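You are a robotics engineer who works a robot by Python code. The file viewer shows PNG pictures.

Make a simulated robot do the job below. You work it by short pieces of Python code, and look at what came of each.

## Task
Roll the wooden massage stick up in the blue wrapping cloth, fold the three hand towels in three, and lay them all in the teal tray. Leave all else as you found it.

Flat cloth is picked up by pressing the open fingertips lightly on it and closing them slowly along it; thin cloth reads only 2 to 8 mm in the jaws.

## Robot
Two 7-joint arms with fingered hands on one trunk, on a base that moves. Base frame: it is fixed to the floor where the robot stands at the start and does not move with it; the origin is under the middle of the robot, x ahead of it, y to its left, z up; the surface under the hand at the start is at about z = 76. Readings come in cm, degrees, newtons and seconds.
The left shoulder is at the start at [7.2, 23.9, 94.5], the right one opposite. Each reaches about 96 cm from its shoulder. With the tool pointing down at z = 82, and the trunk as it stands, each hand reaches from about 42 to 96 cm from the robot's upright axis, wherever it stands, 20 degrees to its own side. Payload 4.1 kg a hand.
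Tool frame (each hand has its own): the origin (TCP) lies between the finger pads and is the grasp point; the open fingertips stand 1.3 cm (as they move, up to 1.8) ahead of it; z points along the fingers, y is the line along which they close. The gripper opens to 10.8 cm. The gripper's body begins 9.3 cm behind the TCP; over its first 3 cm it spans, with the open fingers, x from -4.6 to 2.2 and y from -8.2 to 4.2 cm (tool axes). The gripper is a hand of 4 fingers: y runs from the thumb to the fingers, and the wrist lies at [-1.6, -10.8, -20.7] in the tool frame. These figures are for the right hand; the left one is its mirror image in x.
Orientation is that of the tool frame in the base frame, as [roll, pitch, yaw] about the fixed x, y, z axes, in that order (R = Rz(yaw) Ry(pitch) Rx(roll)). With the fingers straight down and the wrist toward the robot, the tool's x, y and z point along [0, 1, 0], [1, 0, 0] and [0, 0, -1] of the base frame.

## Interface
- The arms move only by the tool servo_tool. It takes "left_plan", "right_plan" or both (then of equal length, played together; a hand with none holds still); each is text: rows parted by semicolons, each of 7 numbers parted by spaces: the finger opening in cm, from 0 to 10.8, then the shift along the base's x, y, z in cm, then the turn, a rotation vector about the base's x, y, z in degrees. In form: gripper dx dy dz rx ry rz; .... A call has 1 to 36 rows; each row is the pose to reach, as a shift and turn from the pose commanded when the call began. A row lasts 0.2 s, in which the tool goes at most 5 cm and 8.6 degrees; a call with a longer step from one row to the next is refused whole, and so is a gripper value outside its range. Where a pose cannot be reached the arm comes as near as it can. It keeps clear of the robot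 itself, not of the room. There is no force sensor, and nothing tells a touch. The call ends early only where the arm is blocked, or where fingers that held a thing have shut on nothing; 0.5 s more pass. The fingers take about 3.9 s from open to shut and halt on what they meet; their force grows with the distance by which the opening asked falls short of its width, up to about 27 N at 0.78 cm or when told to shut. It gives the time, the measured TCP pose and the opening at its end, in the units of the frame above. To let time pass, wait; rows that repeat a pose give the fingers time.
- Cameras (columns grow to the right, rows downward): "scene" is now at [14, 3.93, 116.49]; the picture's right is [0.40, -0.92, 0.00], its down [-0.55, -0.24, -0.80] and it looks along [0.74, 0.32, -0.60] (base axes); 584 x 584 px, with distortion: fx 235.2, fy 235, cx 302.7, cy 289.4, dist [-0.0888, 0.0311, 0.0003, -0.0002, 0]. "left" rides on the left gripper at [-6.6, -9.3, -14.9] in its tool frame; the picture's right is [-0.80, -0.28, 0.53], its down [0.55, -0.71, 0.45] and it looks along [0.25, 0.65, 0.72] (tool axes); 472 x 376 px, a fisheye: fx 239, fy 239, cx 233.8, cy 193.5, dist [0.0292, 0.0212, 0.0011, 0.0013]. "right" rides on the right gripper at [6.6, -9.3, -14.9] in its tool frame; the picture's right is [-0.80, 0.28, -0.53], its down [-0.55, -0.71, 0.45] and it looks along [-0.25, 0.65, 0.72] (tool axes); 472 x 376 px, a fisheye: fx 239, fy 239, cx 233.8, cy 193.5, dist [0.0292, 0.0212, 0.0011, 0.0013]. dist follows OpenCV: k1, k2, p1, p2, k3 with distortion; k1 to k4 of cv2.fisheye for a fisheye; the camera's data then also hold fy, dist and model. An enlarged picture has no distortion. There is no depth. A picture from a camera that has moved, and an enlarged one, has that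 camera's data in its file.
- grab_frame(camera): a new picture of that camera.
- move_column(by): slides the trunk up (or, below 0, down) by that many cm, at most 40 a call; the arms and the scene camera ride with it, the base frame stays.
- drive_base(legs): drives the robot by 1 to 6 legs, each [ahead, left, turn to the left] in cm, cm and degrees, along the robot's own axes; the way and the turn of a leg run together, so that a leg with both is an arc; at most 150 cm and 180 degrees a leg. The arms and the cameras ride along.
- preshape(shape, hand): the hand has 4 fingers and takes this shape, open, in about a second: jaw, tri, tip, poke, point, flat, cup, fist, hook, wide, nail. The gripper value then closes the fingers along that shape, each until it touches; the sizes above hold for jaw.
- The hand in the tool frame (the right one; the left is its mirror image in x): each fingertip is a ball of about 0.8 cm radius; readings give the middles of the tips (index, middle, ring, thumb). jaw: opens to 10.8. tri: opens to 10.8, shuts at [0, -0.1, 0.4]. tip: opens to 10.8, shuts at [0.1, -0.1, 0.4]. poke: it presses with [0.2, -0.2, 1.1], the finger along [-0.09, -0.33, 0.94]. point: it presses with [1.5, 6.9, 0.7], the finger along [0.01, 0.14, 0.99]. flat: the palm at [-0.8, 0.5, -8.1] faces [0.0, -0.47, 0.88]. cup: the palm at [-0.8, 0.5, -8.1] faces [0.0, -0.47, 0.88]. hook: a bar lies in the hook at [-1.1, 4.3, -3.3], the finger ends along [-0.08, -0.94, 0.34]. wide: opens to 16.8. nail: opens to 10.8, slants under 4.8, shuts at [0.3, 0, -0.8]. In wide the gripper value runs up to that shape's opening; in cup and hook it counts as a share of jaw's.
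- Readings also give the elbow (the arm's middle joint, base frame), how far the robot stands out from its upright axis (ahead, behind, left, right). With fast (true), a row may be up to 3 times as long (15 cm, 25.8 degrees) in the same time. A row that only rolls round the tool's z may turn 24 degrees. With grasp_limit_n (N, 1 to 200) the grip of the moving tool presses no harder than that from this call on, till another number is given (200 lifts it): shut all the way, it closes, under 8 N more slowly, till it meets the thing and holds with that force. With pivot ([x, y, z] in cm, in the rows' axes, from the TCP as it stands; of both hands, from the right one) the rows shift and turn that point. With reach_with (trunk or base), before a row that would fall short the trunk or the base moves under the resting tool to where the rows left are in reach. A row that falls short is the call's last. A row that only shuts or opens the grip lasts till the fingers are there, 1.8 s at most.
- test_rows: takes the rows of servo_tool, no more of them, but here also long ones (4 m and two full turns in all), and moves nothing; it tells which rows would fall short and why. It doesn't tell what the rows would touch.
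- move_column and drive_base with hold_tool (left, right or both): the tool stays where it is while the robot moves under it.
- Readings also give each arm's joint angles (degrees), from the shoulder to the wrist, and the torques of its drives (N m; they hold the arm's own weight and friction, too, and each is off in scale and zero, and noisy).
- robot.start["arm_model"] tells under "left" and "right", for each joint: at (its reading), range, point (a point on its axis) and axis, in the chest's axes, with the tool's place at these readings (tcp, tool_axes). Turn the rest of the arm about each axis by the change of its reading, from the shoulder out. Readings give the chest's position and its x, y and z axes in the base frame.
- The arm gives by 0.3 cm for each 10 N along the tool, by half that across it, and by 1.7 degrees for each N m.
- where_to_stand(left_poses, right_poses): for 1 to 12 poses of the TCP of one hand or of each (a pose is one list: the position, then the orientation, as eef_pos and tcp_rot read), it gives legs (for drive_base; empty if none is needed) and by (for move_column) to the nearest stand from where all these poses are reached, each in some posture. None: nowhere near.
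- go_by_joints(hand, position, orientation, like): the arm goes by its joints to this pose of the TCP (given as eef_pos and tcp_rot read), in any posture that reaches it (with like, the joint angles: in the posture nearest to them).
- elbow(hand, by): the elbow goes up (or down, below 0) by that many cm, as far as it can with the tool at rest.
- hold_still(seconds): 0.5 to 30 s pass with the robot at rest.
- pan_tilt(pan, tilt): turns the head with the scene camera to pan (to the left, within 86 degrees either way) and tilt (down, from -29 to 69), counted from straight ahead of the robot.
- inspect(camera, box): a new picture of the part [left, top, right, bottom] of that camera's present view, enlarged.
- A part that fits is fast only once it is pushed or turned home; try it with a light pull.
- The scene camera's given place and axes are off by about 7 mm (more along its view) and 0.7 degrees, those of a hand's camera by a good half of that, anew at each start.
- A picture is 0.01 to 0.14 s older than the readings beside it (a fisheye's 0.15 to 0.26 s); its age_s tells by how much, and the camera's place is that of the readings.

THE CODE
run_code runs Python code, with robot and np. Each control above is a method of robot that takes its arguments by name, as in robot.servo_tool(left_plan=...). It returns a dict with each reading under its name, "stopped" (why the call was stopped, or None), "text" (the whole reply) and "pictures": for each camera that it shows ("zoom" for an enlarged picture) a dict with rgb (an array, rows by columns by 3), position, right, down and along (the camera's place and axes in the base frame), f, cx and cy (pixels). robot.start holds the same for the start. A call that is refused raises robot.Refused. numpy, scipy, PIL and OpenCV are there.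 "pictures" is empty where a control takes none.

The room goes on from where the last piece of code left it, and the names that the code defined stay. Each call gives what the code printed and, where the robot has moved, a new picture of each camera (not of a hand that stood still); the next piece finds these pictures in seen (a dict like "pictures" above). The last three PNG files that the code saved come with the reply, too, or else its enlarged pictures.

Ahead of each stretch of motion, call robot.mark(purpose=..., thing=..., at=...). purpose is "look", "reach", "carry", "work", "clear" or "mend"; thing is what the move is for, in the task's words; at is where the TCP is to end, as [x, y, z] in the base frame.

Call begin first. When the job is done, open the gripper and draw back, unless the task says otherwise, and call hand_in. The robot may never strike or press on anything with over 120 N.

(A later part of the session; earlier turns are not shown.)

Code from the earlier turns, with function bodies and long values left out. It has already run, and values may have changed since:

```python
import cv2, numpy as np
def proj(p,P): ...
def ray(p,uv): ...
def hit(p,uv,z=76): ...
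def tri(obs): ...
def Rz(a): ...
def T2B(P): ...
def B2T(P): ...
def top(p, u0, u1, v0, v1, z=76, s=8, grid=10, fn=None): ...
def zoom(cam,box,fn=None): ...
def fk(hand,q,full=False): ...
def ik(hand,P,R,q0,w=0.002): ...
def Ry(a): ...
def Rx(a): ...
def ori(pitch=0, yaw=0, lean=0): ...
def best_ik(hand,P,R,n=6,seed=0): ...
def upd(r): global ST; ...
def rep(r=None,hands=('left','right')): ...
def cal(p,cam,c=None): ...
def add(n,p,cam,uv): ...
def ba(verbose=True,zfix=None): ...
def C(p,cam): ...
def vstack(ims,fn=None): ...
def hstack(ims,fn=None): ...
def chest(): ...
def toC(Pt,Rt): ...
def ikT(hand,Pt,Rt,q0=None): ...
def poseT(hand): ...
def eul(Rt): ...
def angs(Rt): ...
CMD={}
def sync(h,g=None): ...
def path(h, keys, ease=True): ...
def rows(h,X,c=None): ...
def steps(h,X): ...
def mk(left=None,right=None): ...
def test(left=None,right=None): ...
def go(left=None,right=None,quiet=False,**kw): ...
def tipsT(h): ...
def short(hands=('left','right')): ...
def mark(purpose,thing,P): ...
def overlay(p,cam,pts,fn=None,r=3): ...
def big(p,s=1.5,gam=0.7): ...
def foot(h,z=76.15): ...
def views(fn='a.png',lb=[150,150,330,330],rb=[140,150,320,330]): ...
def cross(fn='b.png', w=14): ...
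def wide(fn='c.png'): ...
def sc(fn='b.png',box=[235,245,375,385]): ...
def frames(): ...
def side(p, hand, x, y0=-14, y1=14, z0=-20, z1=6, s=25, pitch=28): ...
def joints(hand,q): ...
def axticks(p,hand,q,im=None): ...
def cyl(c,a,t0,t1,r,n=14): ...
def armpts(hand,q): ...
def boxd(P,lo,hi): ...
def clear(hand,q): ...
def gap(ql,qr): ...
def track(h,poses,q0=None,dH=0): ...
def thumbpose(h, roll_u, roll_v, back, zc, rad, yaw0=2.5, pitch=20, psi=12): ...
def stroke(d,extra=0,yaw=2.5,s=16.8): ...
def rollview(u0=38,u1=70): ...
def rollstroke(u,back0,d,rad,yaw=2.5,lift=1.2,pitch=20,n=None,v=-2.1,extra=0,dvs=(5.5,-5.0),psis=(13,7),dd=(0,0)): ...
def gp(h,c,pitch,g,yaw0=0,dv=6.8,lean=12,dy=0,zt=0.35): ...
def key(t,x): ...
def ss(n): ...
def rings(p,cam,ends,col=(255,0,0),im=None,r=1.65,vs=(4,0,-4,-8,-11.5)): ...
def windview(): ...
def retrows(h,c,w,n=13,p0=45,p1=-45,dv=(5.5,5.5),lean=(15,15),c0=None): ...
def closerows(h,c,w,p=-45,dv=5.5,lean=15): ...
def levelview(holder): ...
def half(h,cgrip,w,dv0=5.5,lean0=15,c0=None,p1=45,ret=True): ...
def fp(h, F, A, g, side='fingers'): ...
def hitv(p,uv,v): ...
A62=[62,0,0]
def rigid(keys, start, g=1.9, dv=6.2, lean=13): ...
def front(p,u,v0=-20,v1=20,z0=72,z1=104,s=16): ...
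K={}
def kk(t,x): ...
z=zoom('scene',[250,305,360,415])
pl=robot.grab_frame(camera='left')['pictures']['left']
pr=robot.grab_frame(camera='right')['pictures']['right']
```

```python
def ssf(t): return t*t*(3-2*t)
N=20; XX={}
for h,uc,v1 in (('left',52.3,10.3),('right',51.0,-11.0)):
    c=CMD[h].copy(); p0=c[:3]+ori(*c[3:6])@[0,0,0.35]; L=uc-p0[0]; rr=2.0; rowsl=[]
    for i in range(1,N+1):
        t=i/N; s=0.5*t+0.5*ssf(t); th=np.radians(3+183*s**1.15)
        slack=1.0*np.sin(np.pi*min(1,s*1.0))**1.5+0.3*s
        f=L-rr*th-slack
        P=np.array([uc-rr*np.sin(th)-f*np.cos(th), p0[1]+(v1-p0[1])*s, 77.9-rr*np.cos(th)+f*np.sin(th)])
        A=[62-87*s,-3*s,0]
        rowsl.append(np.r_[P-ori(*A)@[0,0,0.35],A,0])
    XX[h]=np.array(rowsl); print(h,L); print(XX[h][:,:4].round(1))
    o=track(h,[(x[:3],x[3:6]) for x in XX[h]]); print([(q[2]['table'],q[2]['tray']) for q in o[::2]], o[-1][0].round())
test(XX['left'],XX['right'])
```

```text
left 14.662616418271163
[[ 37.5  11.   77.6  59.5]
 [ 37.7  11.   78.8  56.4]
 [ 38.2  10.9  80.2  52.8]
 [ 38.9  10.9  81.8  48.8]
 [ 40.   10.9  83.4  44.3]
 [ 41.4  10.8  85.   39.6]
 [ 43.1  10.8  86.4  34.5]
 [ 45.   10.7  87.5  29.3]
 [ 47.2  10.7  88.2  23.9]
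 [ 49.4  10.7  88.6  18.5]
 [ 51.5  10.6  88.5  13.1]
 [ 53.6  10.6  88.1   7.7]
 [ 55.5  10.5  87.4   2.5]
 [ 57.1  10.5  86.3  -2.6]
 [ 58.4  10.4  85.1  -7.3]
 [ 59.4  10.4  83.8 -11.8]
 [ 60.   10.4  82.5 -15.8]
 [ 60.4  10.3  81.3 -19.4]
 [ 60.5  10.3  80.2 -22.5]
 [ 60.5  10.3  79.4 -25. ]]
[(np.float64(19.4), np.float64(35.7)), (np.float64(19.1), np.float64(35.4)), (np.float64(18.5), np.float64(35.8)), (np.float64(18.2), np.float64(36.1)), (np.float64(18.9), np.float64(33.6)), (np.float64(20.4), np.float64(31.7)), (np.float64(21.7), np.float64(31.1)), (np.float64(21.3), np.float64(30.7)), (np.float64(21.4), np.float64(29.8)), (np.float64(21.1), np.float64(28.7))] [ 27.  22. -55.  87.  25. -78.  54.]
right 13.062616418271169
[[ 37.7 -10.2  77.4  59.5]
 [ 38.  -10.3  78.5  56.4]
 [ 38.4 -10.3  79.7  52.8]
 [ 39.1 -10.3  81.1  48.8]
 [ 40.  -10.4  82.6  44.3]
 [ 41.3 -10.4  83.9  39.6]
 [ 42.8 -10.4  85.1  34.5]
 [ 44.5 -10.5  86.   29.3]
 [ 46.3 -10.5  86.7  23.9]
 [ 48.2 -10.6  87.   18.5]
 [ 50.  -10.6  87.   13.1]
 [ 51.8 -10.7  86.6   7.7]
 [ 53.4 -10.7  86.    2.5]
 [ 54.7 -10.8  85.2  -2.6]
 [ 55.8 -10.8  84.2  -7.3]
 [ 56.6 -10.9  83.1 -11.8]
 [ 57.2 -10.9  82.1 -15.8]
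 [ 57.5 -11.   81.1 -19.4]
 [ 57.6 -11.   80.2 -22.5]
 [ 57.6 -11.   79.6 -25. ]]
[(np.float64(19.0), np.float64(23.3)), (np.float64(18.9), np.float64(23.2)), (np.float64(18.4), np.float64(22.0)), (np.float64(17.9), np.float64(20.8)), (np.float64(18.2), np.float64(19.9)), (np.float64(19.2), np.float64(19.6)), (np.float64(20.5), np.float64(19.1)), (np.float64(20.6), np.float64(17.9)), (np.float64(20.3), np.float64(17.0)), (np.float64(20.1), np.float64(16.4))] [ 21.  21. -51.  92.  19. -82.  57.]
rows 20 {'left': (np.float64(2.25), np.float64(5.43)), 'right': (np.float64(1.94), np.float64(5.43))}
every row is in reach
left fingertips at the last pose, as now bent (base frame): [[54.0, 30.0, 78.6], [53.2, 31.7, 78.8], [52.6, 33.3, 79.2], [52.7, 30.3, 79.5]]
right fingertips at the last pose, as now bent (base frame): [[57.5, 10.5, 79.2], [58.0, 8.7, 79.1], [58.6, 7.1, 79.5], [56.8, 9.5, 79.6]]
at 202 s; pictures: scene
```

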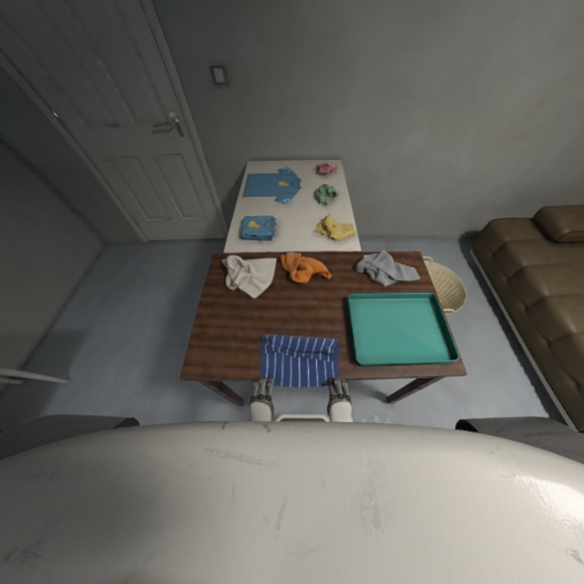

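```python
w=np.linspace(0,1,N)
XX['left'][:,1]-=0.25*w; XX['right'][:,1]+=0.15*w
mark('work','blue wrapping cloth',[59,0,79.5])
r=go(XX['left'],XX['right'])
```

```text
t 206.8 left P [60.52 10.05 79.41] A [-24.9  -2.8  -0.3] err [0.04 0.   0.03] w 0.36 cmd 0.0 q [ 25  20 -51  88  22 -80  51] tq [16.03  1.29  4.28  7.48 -1.37  0.37  0.  ]
     tool tips [[-0.99, 0.92, 0.39], [0.96, 0.56, 0.26], [2.72, 0.46, -0.05], [-0.25, -0.38, 0.1]] tip z [77.87 78.13 78.45 78.68]
t 206.8 right P [ 57.59 -10.79  79.5 ] A [-25.   -2.8  -0.2] err [ 0.    0.07 -0.05] w 0.0 cmd 0.0 q [ 19  19 -48  93  16 -84  54] tq [14.12  0.46  5.7   9.4  -1.19  0.29  0.08]
     tool tips [[0.88, 0.2, 0.45], [-1.02, -0.04, 0.52], [-2.69, 0.0, 0.11], [0.15, -0.91, 0.44]] tip z [78.2  78.25 78.61 78.69]
at 207 s; pictures: scene, right, left
```

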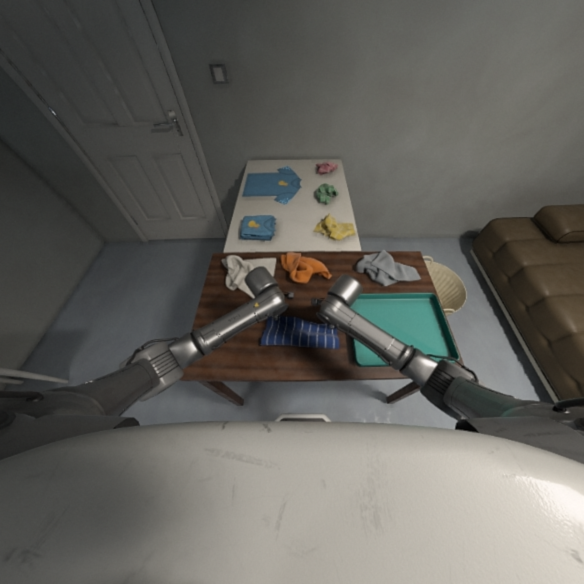

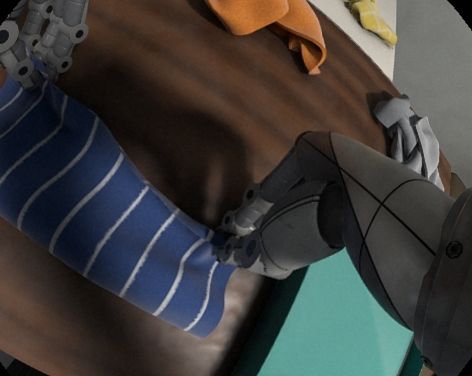

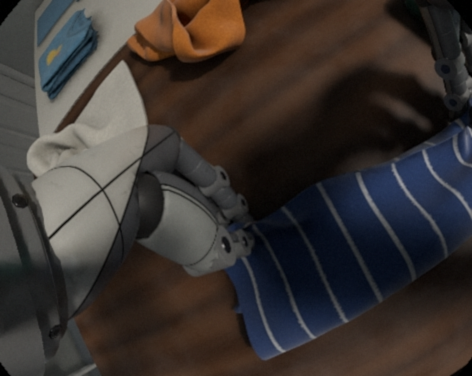

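```python
z=zoom('scene',[250,295,360,405])
pl=robot.grab_frame(camera='left')['pictures']['left']; pr=robot.grab_frame(camera='right')['pictures']['right']
hstack([big(pl),big(pr)],'b.png')
top(C(z,'scene'),36,68,-22,22,z=76,s=20,grid=5,fn='c.png')
```

```text
at 207 s; pictures: b.png, c.png
```

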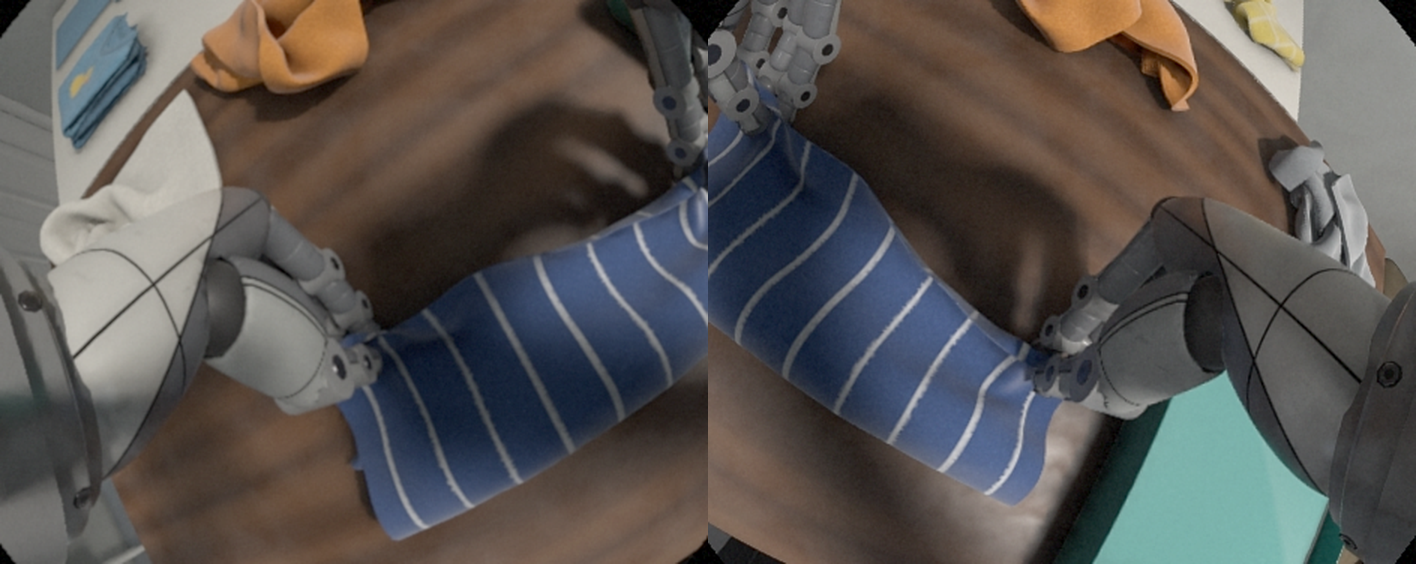

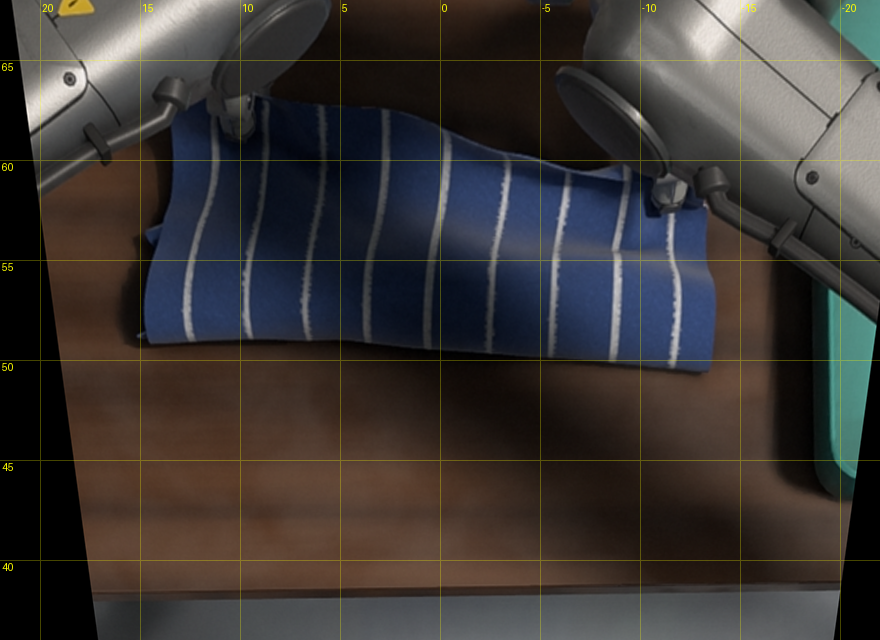

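```python
for h in ('left','right'):
    c=CMD[h].copy(); hv=gp(h,[52.0,1.0,84.5],0,7.0,yaw0=-3.5,dv=6.2,lean=13)
    K[h]=[(3,c[:3]+[-0.1,0,-1.5],c[3:6]+[-3,0,0],0),(4,None,None,1.3),(6,c[:3]+[0.5,0,-1.5],None,2.4),(9,c[:3]+[3.6,0,-0.3],c[3:6],4.0),
          (13,[c[0]+1.0,(c[1]+hv[1])/2,84.2],(c[3:6]+hv[3:6])/2,6.0),(18,hv[:3],hv[3:6],7.0)]
test(K['left'],K['right'])
mark('reach','massage stick rolled in the blue cloth',[52,1,84.5])
r=go(K['left'],K['right'])
```

```text
rows 18 {'left': (np.float64(2.32), np.float64(4.24)), 'right': (np.float64(1.96), np.float64(4.25))}
every row is in reach
left fingertips at the last pose, as now bent (base frame): [[47.7, 24.2, 84.7], [46.9, 25.9, 84.3], [46.2, 27.5, 84.2], [46.3, 24.6, 84.8]]
right fingertips at the last pose, as now bent (base frame): [[50.1, 14.1, 84.7], [50.4, 12.2, 84.2], [50.9, 10.6, 84.2], [49.3, 13.0, 84.5]]
t 211.7 left P [52.41  7.24 84.84] A [ -0.1  -3.5 -13.2] err [ 0.03  0.05 -0.01] w 7.1 cmd 7.0 q [  2  24 -51 113  -7 -63  62] tq [ 8.19  0.85  2.65  9.09 -1.44  0.74 -0.05]
     tool tips [[-0.94, 4.34, 0.54], [0.86, 4.34, 0.44], [2.73, 4.33, -0.01], [0.48, -4.22, 0.32]] tip z [83.72 83.41 83.42 83.63]
t 211.7 right P [51.65 -5.15 84.89] A [ 0.2 -3.6 13.2] err [0.03 0.04 0.04] w 7.0 cmd 7.0 q [  1  20 -53 111 -15 -67  68] tq [ 7.46 -0.23  3.7   8.82 -1.32  0.73  0.04]
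     tool tips [[0.9, 4.21, 0.41], [-1.02, 4.29, 0.39], [-2.84, 4.28, 0.05], [-0.46, -4.23, 0.33]] tip z [83.91 83.49 83.41 83.65]
at 212 s; pictures: scene, right, left
```

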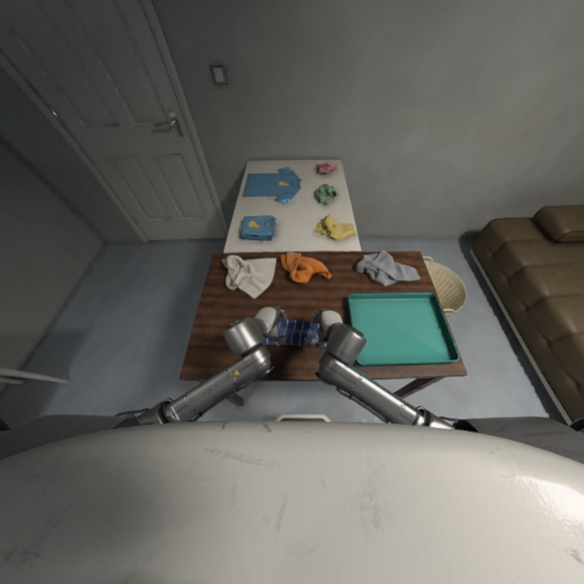

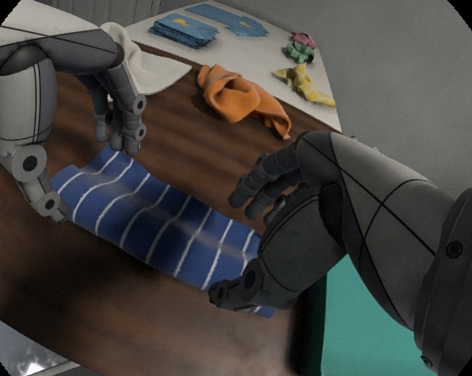

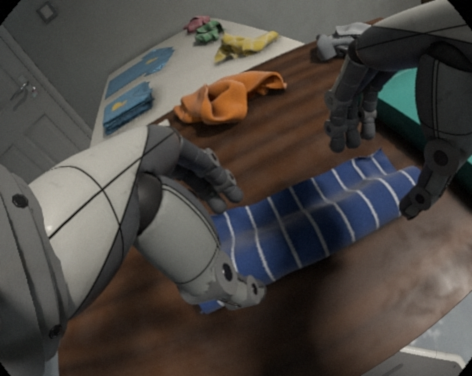

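```python
z=zoom('scene',[250,295,360,405])
pl=robot.grab_frame(camera='left')['pictures']['left']; pr=robot.grab_frame(camera='right')['pictures']['right']
hstack([big(pl),big(pr)],'b.png')
top(C(z,'scene'),36,68,-22,22,z=77.8,s=20,grid=5,fn='c.png')
hstack([top(C(pl,'left'),42,66,-6,18,z=77.8,s=24,grid=2),top(C(pr,'right'),42,66,-18,6,z=77.8,s=24,grid=2)],'a.png')
for h,p in (('left',pl),('right',pr)): print(h,B2T(np.array(C(p,h)['position'])))
```

```text
left [ 43.08   5.25 100.91]
right [ 42.75  -1.72 100.75]
at 212 s; pictures: b.png, c.png, a.png
```

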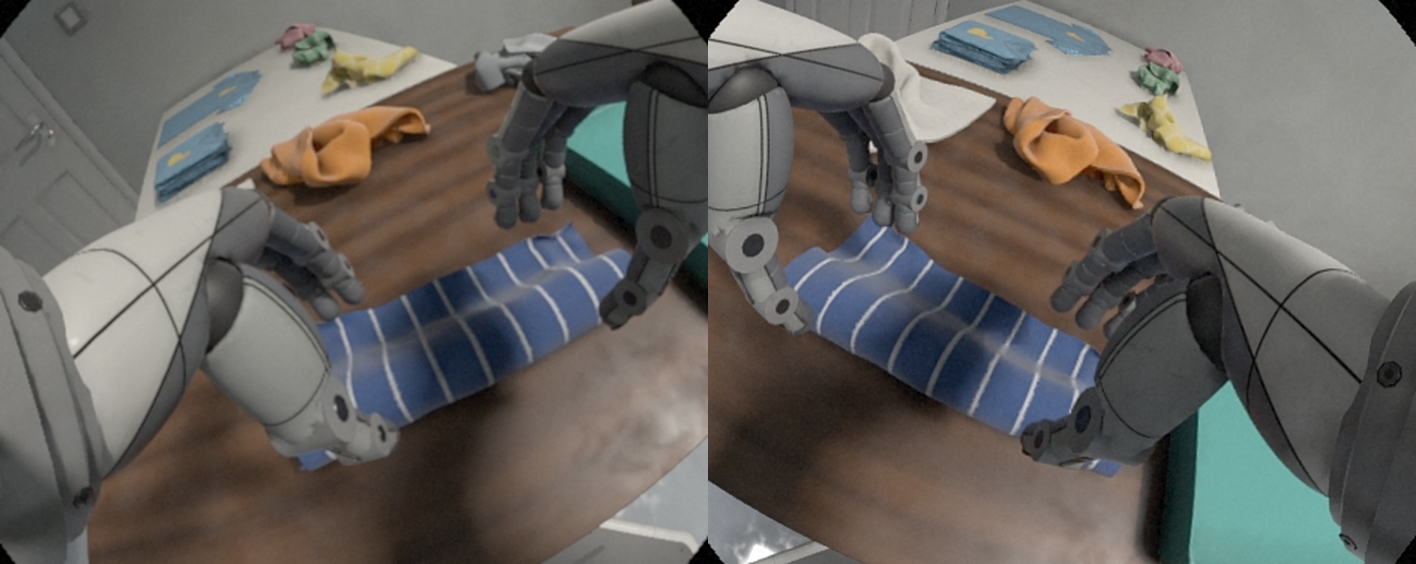

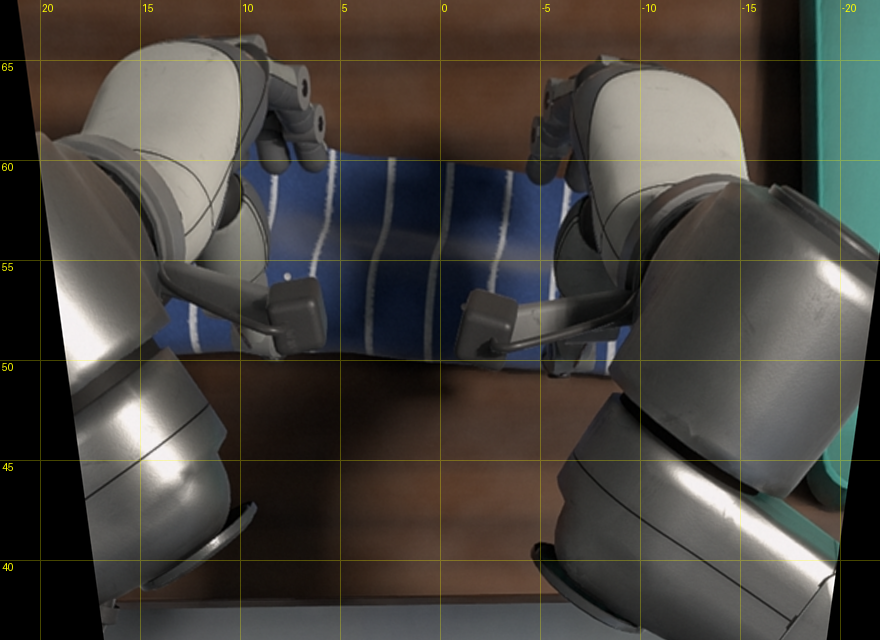

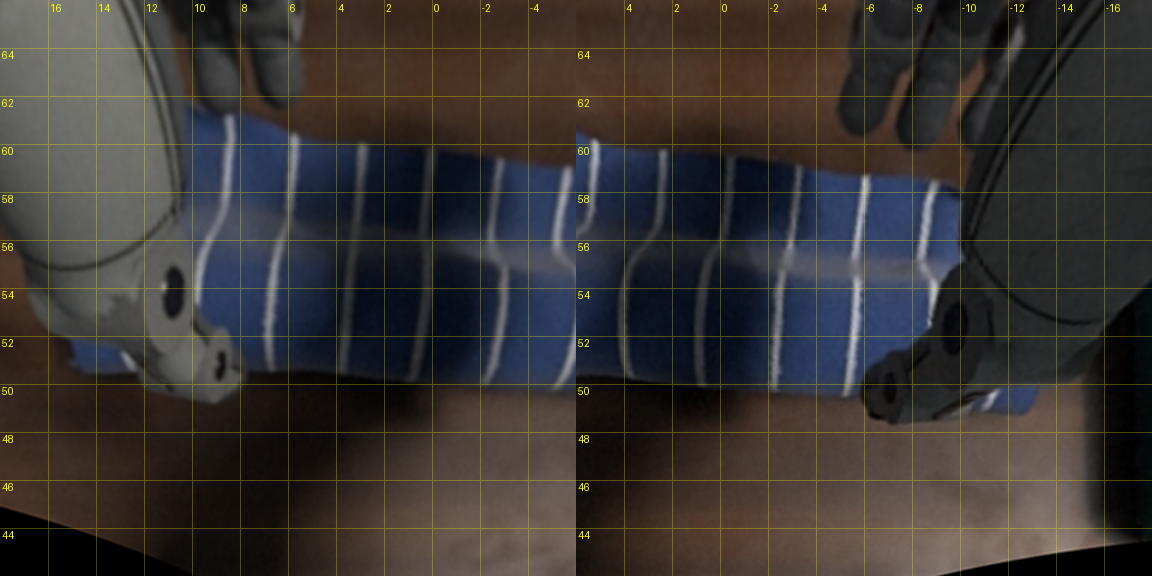

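```python
z=zoom('scene',[335,270,475,385],'a.png')
top(C(z,'scene'),38,78,-60,-12,z=76.4,s=20,grid=5,fn='b.png')
z2=zoom('scene',[215,235,335,315]); z3=zoom('scene',[335,235,435,305])
hstack([top(C(z2,'scene'),66,100,-16,40,z=76.5,s=16,grid=5),top(C(z3,'scene'),66,100,-56,-20,z=76.5,s=16,grid=5)],'c.png')
```

```text
at 212 s; pictures: a.png, b.png, c.png
```

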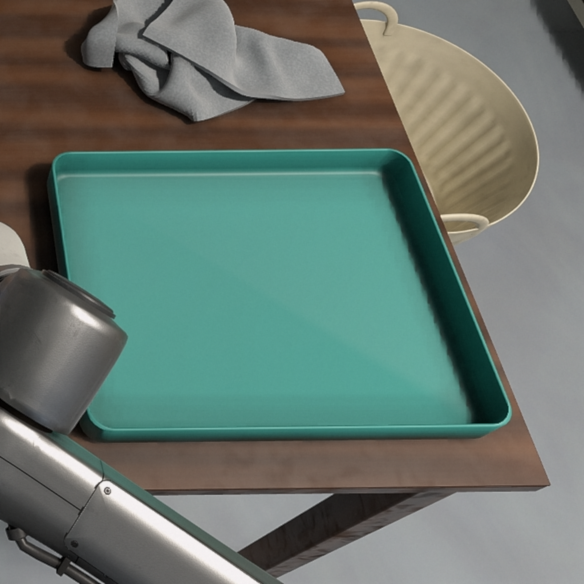

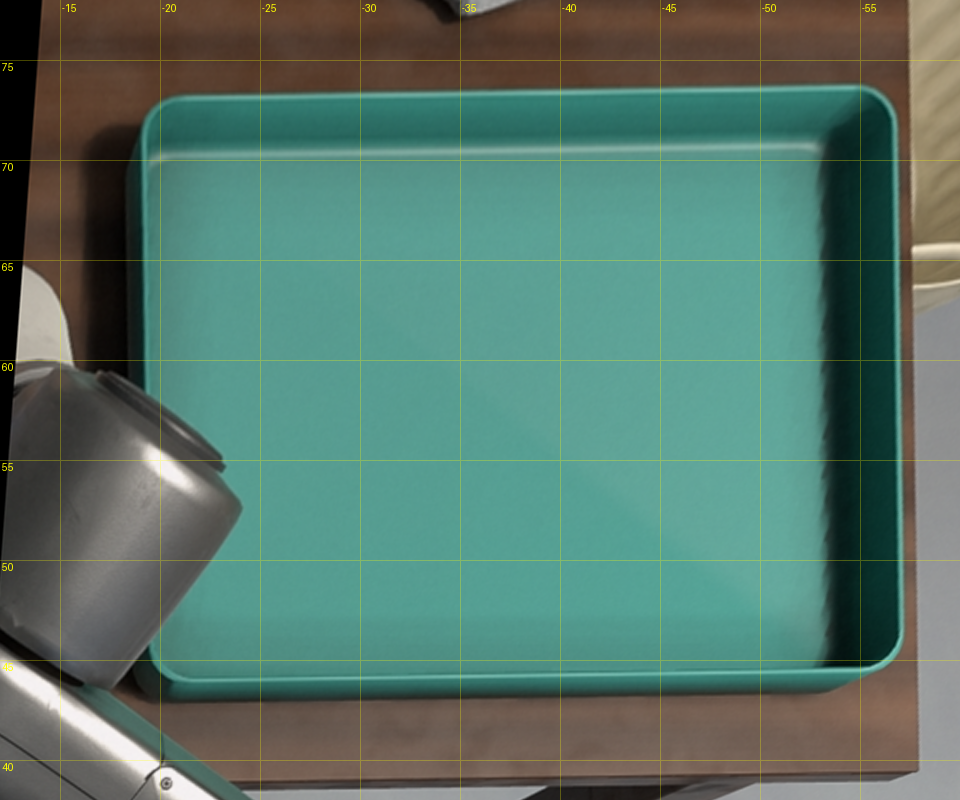

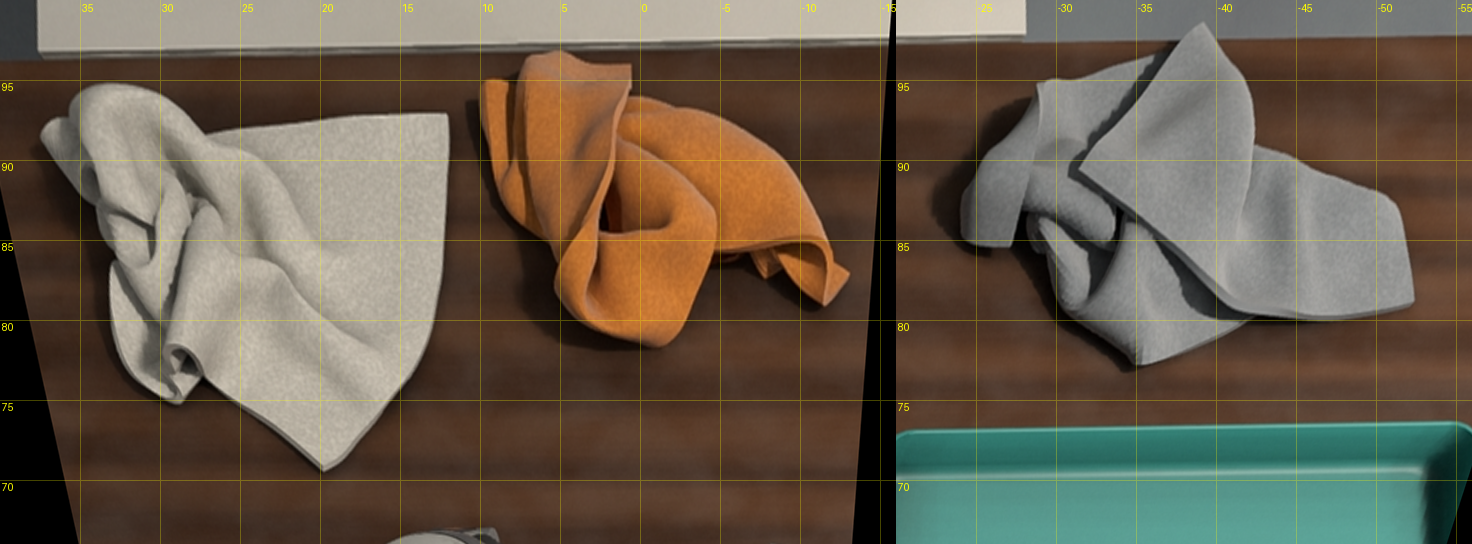

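```python
h='right'
def g1(c,pitch,g,yaw): return gp('right',c,pitch,g,yaw0=yaw,dv=0,lean=0)
cR=np.array([52.15,1.3,77.75])
KR=[kk(3,CMD['right']+[0,0.6,0,0,0,-2,0]),kk(8,g1(cR+[0,0,3.5],0,7.0,-3.5)),kk(11,g1(cR,0,6.6,-3.5)),kk(19,g1(cR,0,2.9,-3.5)),kk(21,g1(cR,0,1.9,-3.5))]
KL=[(4,[53,14,86.5],[2,-5,-9],7.0),(12,[58,27,90],[5,-10,0],7.0),(21,None,None,7.0)]
XL=path('left',KL); XR=path('right',KR)
for i in range(0,13,2):
    cl=XL[i,:3]+ori(*XL[i,3:6])@[-6.6,-9.3,-14.9]; cr=XR[i,:3]+ori(*XR[i,3:6])@[6.6,-9.3,-14.9]
    print(i,cl.round(1),cr.round(1),np.linalg.norm(cl-cr).round(1))
test(KL,KR)
# look ahead: the placing in the tray
poses=[g1([55,-10,88],0,2,-2),g1([57,-36.2,86],0,2,1),g1([65.5,-36.2,78.2],0,2,1),fp('right',[63,-36.2,78.2],[28,1,0],4.2,'thumb'),fp('right',[65.8,-36.2,78.2],[28,1,0],5.5,'thumb')]
for q in track('right',[(x[:3],x[3:6]) for x in poses]): print(q[0].round(),round(q[1],2),q[2])
```

```text
0 [ 42.9   5.6 101. ] [ 42.5  -1.4 100.8] 7.0
2 [ 42.8   9.  101.6] [ 42.6  -0.4 100.7] 9.4
4 [ 43.1  12.2 102.2] [42.8  3.2 99.7] 9.4
6 [ 44.1  16.  102.9] [43.2  7.6 97.5] 10.0
8 [ 45.4  19.6 103.6] [43.3  8.5 95.2] 14.1
10 [ 46.3  22.  104. ] [43.3  8.5 93. ] 17.7
12 [ 46.5  22.3 104. ] [43.3  8.5 93. ] 18.0
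rows 21 {'left': (np.float64(2.38), np.float64(1.75)), 'right': (np.float64(1.84), np.float64(3.02))}
every row is in reach
left fingertips at the last pose, as now bent (base frame): [[49.4, 45.3, 89.9], [49.1, 47.1, 90.0], [48.7, 49.0, 90.4], [40.8, 45.2, 89.3]]
right fingertips at the last pose, as now bent (base frame): [[52.2, 21.4, 77.7], [52.8, 19.6, 77.7], [53.4, 17.9, 78.1], [44.6, 17.7, 77.8]]
[  8.  22. -52. 114. -12. -82.  60.] 0.0 {'table': np.float64(21.3), 'tray': np.float64(19.6), 'W': array([ 44.1, -11.2, 109. ]), 'a6': array([-0.68,  0.52, -0.52])}
[ -0.  52. -36. 112.  11. -52.  52.] 0.0 {'table': np.float64(22.1), 'tray': np.float64(18.1), 'W': array([ 46.2, -38. , 107. ]), 'a6': array([-0.64,  0.61, -0.47])}
[ 11.  42. -41.  86.  14. -41.  46.] 0.0 {'table': np.float64(14.7), 'tray': np.float64(10.6), 'W': array([ 54.7, -38. ,  99.2]), 'a6': array([-0.59,  0.68, -0.44])}
[ -5.  18. -11.  82. -12. -11.  31.] 0.0 {'table': np.float64(8.2), 'tray': np.float64(4.1), 'W': array([ 46.2, -38.1,  93. ]), 'a6': array([-0.23,  0.85, -0.47])}
[  0.  18. -12.  78. -11. -11.  31.] 0.0 {'table': np.float64(8.5), 'tray': np.float64(4.4), 'W': array([ 49.6, -38.1,  93.3]), 'a6': array([-0.23,  0.85, -0.47])}
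at 212 s; pictures: scene
```

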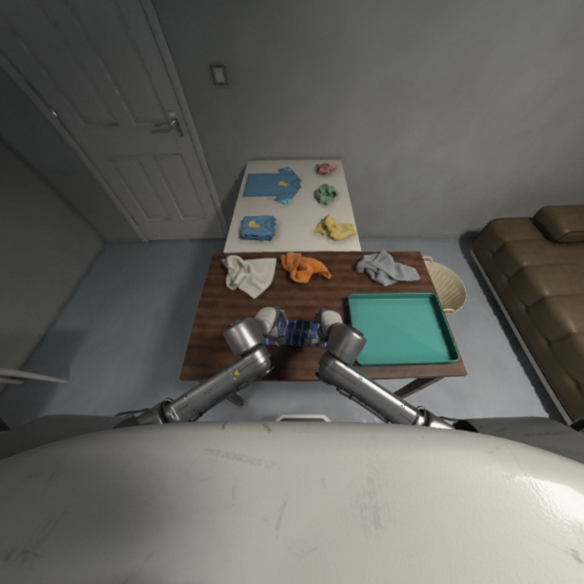

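```python
mark('reach','massage stick rolled in the blue cloth',cR)
r=go(KL,KR,grasp_limit_n=14)
```

```text
t 218.4 left P [57.99 27.   90.01] A [  4.7 -10.1  -0.1] err [-0.01 -0.    0.01] w 7.1 cmd 7.0 q [  4  49 -43 119   6 -55  52] tq [ 9.73  9.15  5.48  7.37 -1.53  0.61  0.03]
     tool tips [[-0.94, 4.34, 0.54], [0.86, 4.34, 0.44], [2.73, 4.33, -0.01], [0.48, -4.22, 0.32]] tip z [89.03 89.13 89.57 88.54]
t 218.4 right P [52.19  1.36 78.17] A [ 0.2 -3.6 -0.1] err [0.04 0.06 0.07] w 3.32 cmd 1.9 q [  7   7 -60  90 -26 -72  72] tq [ 8.01 -4.67  1.91  8.33 -1.22  0.12  0.14]
     tool tips [[0.76, 2.6, 0.43], [-0.96, 2.46, 0.38], [-2.75, 2.48, 0.13], [-0.1, -2.28, 0.36]] tip z [76.95 77.   77.25 77.  ]
at 218 s; pictures: scene, right, left
```

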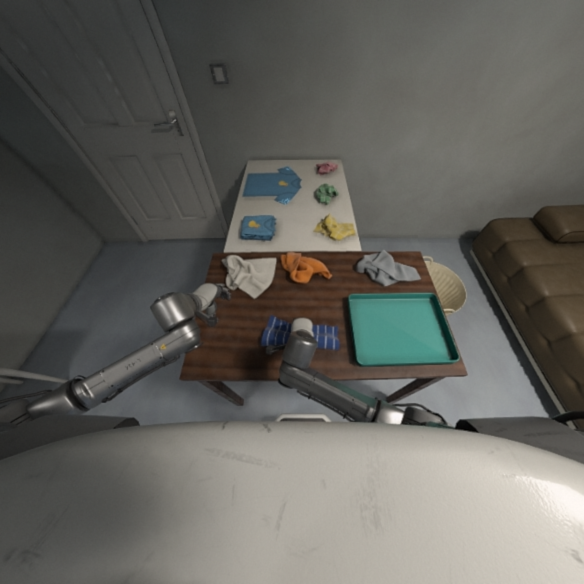

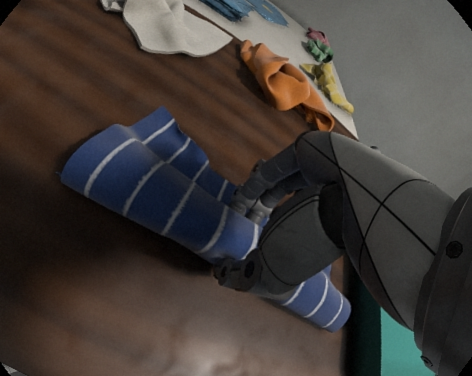

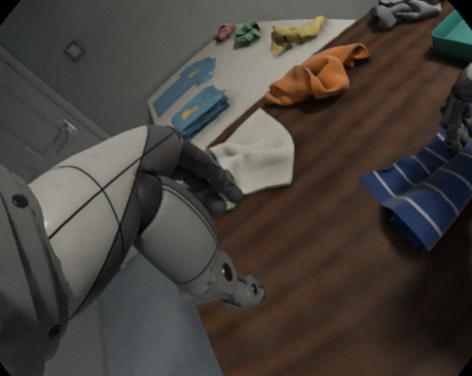

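```python
z=zoom('scene',[250,295,360,405])
pl=robot.grab_frame(camera='left')['pictures']['left']; pr=robot.grab_frame(camera='right')['pictures']['right']
hstack([big(pl),big(pr)],'b.png')
top(C(z,'scene'),36,68,-22,22,z=77.8,s=20,grid=5,fn='c.png')
```

```text
at 218 s; pictures: b.png, c.png
```

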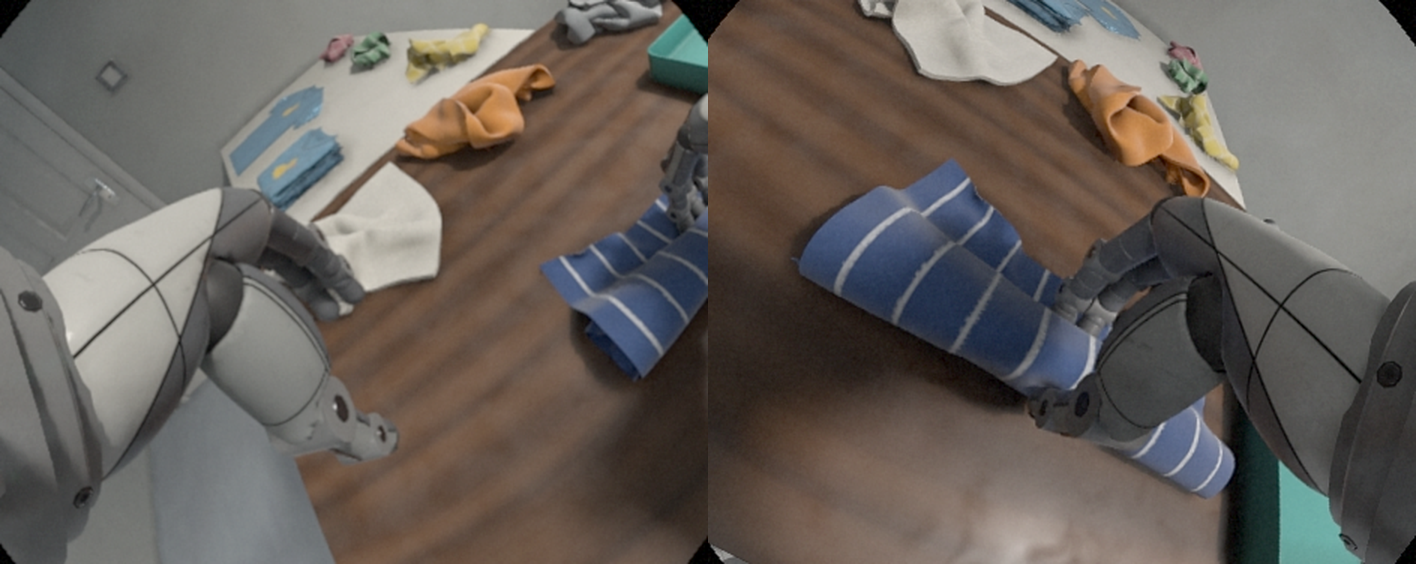

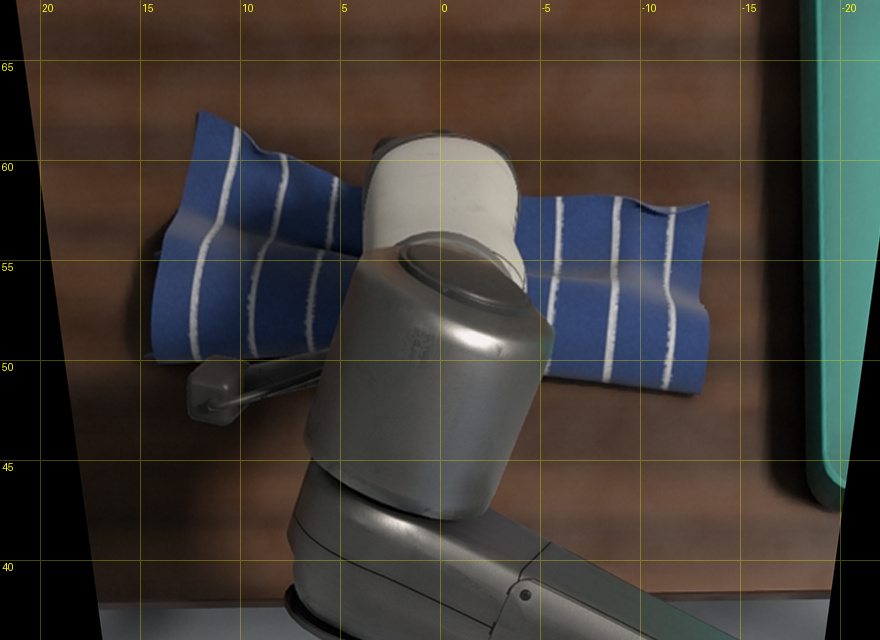

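```python
KR=[kk(4,g1([52.1,0.5,83.5],-3,1.9,-3.5)),kk(9,g1([51.5,-12,88.5],-10,1.9,-2)),kk(18,g1([50,-35.6,87.0],-18,1.9,1))]
test(None,KR)
mark('carry','massage stick rolled in the blue cloth',[65.5,-36,78.5])
r=go(None,KR)
```

```text
rows 18 {'right': (np.float64(3.31), np.float64(1.62))}
every row is in reach
right fingertips at the last pose, as now bent (base frame): [[61.2, -14.4, 86.2], [61.8, -16.1, 86.2], [62.5, -17.7, 86.5], [57.2, -16.9, 87.8]]
t 223.3 right P [ 50.11 -35.57  87.31] A [-17.8   1.   -0.1] err [ 0.    0.02 -0.02] w 3.31 cmd 1.9 q [ -3  48 -27 120  27 -75  39] tq [ 8.51 10.29  7.44  7.84 -1.19  0.4   0.06]
     tool tips [[0.76, 2.6, 0.43], [-0.96, 2.46, 0.38], [-2.75, 2.48, 0.13], [-0.1, -2.28, 0.36]] tip z [85.3  85.4  85.63 86.86]
at 223 s; pictures: scene, right
```

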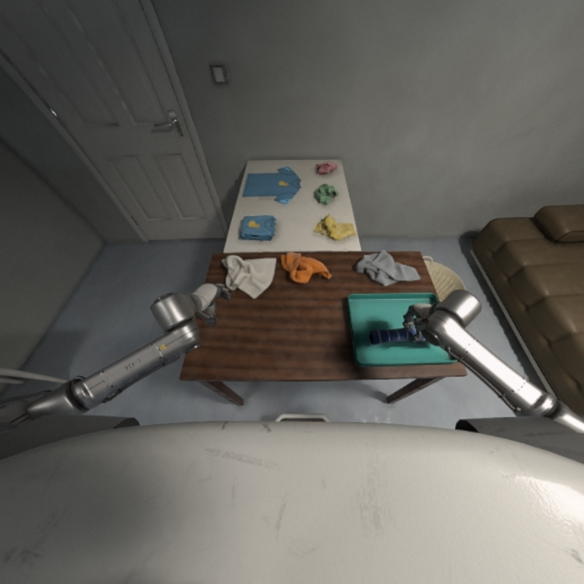

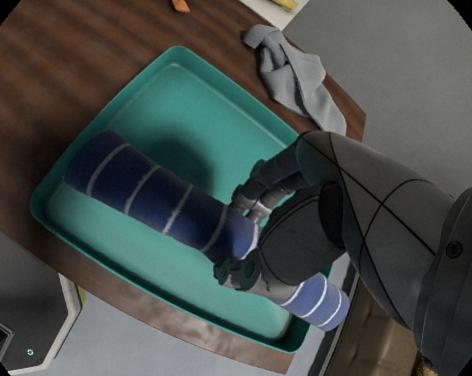

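```python
z=zoom('scene',[335,270,475,385],'a.png')
pl=robot.grab_frame(camera='left')['pictures']['left']; pr=robot.grab_frame(camera='right')['pictures']['right']
hstack([big(pl),big(pr)],'b.png')
```

```text
at 223 s; pictures: a.png, b.png
```

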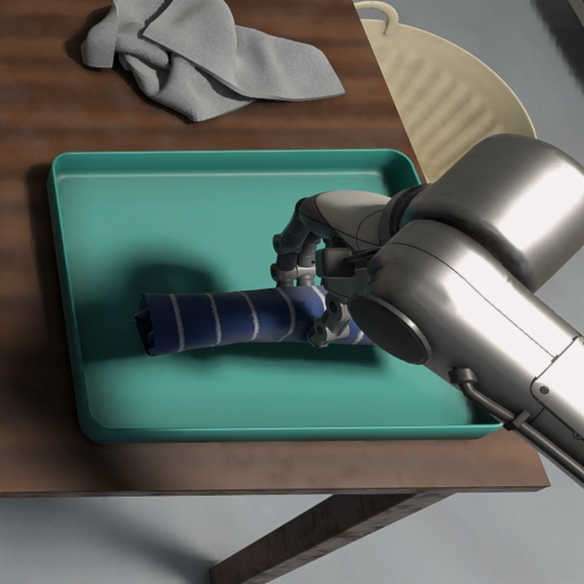

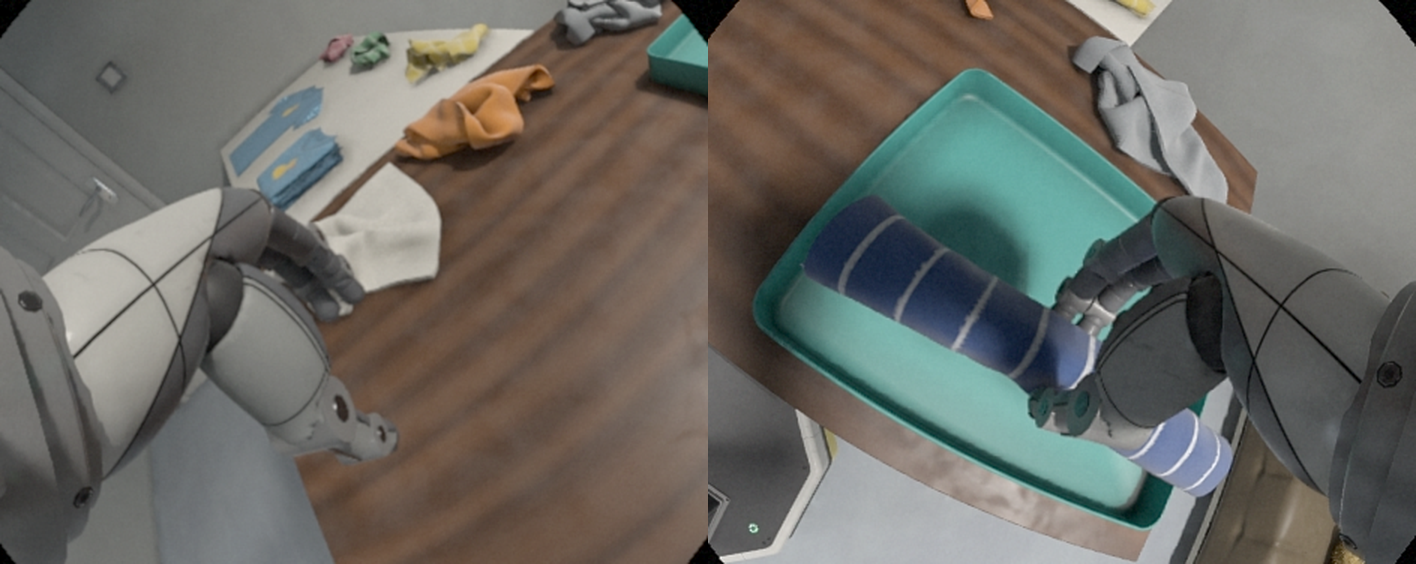

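```python
KR=[kk(3,g1([52.0,-35.5,84.3],-18,1.9,1)),kk(7,g1([56.3,-35.5,81.5],-15,1.9,1)),kk(11,g1([61.2,-35.5,79.3],-6,1.9,1)),kk(15,g1([65.0,-35.5,78.35],0,1.9,1))]
test(None,KR)
r=go(None,KR)
```

```text
rows 15 {'right': (np.float64(1.4), np.float64(2.63))}
every row is in reach
right fingertips at the last pose, as now bent (base frame): [[75.3, -9.1, 78.3], [76.0, -10.7, 78.3], [76.6, -12.4, 78.6], [71.2, -11.6, 78.4]]
t 226.9 right P [ 64.89 -35.51  78.7 ] A [-0.   1.  -0.1] err [-0.11 -0.01  0.  ] w 3.31 cmd 1.9 q [  7  34 -29  89  13 -46  34] tq [12.73  8.25  7.23  7.77 -1.27  1.03  0.19]
     tool tips [[0.76, 2.6, 0.43], [-0.96, 2.46, 0.38], [-2.75, 2.48, 0.13], [-0.1, -2.28, 0.36]] tip z [77.47 77.52 77.77 77.54]
at 227 s; pictures: scene, right
```

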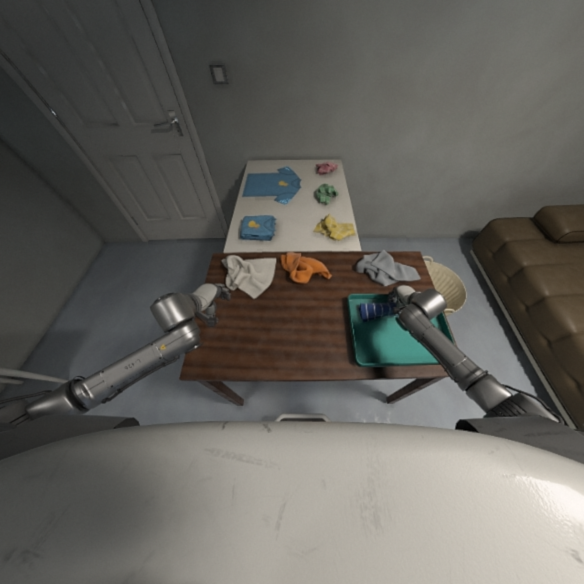

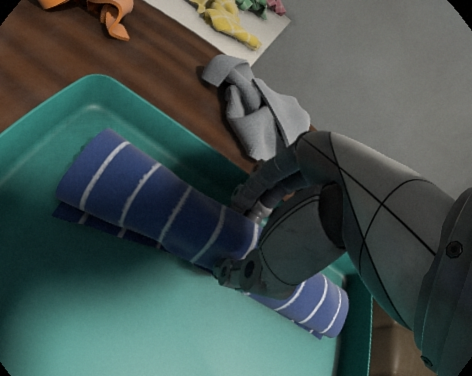

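```python
z=zoom('scene',[335,270,475,385],'a.png')
pr=robot.grab_frame(camera='right')['pictures']['right']
big(pr,2).save('b.png')
```

```text
at 227 s; pictures: a.png, b.png
```

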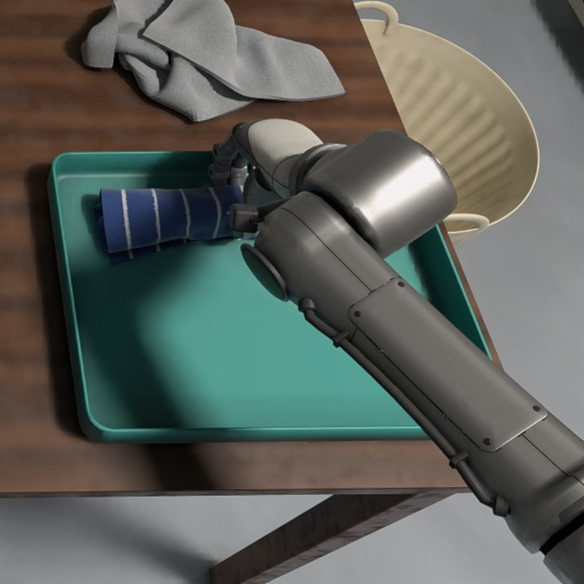

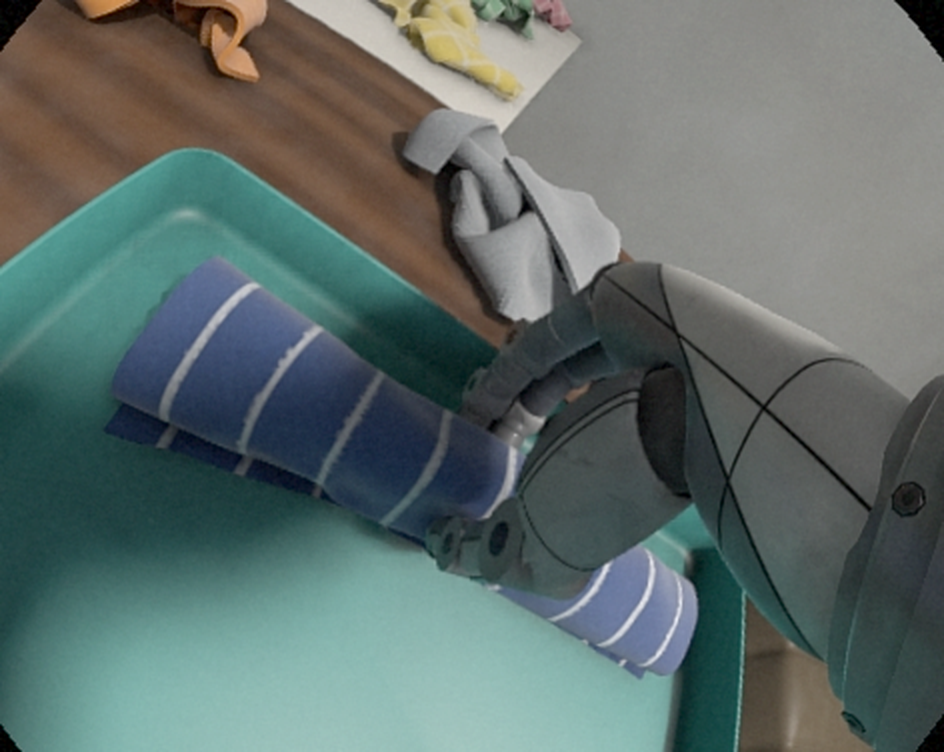

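```python
v=-35.5
KR=[kk(1,g1([65.0,v,78.15],0,1.9,1)),kk(2,g1([65.0,v,78.15],0,3.6,1)),kk(4,fp('right',[62.35,v,78.15],[6,1,0],4.5,'thumb')),kk(8,fp('right',[62.5,v,78.1],[27,1,0],5.8,'thumb')),
    kk(13,fp('right',[65.1,v,78.1],[27,1,0],5.8,'thumb'))]
KR2=[kk(3,fp('right',[63.3,v,80.0],[25,1,0],6.3,'thumb')),(7,[63,-31,88.5],[18,5,0],7.0),(14,[58,-12,91],[8,25,0],7.0)]
X=path('right',KR)
for x in X: R=ori(*x[3:6]); print((x[:3]+R@[0,x[6]/2+.8,.39]).round(1),(x[:3]+R@[0,-x[6]/2-.8,.28]).round(1))
print([q[2]['tray'] for q in track('right',[(x[:3],x[3:6]) for x in X])])
mark('carry','massage stick rolled in the blue cloth',X[-1,:3])
r=go(None,KR)
mark('clear','massage stick rolled in the blue cloth',[58,-12,91])
r=go(None,KR2)
for j in robot.start['arm_model']['left']['joints'] if 'joints' in robot.start['arm_model']['left'] else []: print(j['range'])
```

```text
[ 66.7 -35.5  78.1] [ 63.3 -35.5  78.2]
[ 67.6 -35.5  78.1] [ 62.4 -35.5  78.2]
[ 68.  -35.4  78.3] [ 62.3 -35.5  78.2]
[ 68.4 -35.4  78.7] [ 62.4 -35.5  78.2]
[ 68.7 -35.4  79.3] [ 62.3 -35.5  78.1]
[ 68.8 -35.4  80.2] [ 62.4 -35.5  78.1]
[ 68.9 -35.4  81. ] [ 62.5 -35.5  78.1]
[ 69.1 -35.4  81.4] [ 62.5 -35.5  78.1]
[ 69.5 -35.4  81.4] [ 62.8 -35.5  78.1]
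[ 70.  -35.4  81.4] [ 63.4 -35.5  78.1]
[ 70.7 -35.4  81.4] [ 64.1 -35.5  78.1]
[ 71.3 -35.4  81.4] [ 64.7 -35.5  78.1]
[ 71.7 -35.4  81.4] [ 65.1 -35.5  78.1]
[np.float64(11.5), np.float64(11.5), np.float64(11.0), np.float64(10.0), np.float64(8.6), np.float64(6.8), np.float64(5.3), np.float64(4.7), np.float64(4.7), np.float64(4.7), np.float64(4.7), np.float64(4.7), np.float64(4.7)]
t 229.9 right P [ 68.2  -35.36  80.  ] A [26.8  0.7 -0.1] err [-0.07  0.09 -0.03] w 5.82 cmd 5.8 q [ -1  18 -12  80 -13 -13  34] tq [10.04  6.15  3.53  8.87 -0.71  1.02  0.03]
     tool tips [[0.91, 3.62, 0.36], [-0.99, 3.64, 0.43], [-2.82, 3.7, -0.04], [-0.48, -3.77, 0.28]] tip z [80.51 80.46 80.91 77.25]
t 233.3 right P [ 57.98 -11.88  91.03] A [ 8.4 24.9 -0. ] err [-0.02  0.12  0.03] w 7.01 cmd 7.0 q [  6  29 -44 119   3 -61  32] tq [10.8   2.8   4.66  9.39 -1.25  0.74  0.04]
     tool tips [[0.93, 4.21, 0.39], [-0.97, 4.29, 0.37], [-2.65, 4.23, -0.02], [-0.48, -4.28, 0.26]] tip z [90.46 90.49 90.87 89.35]
at 233 s; pictures: scene, right
```

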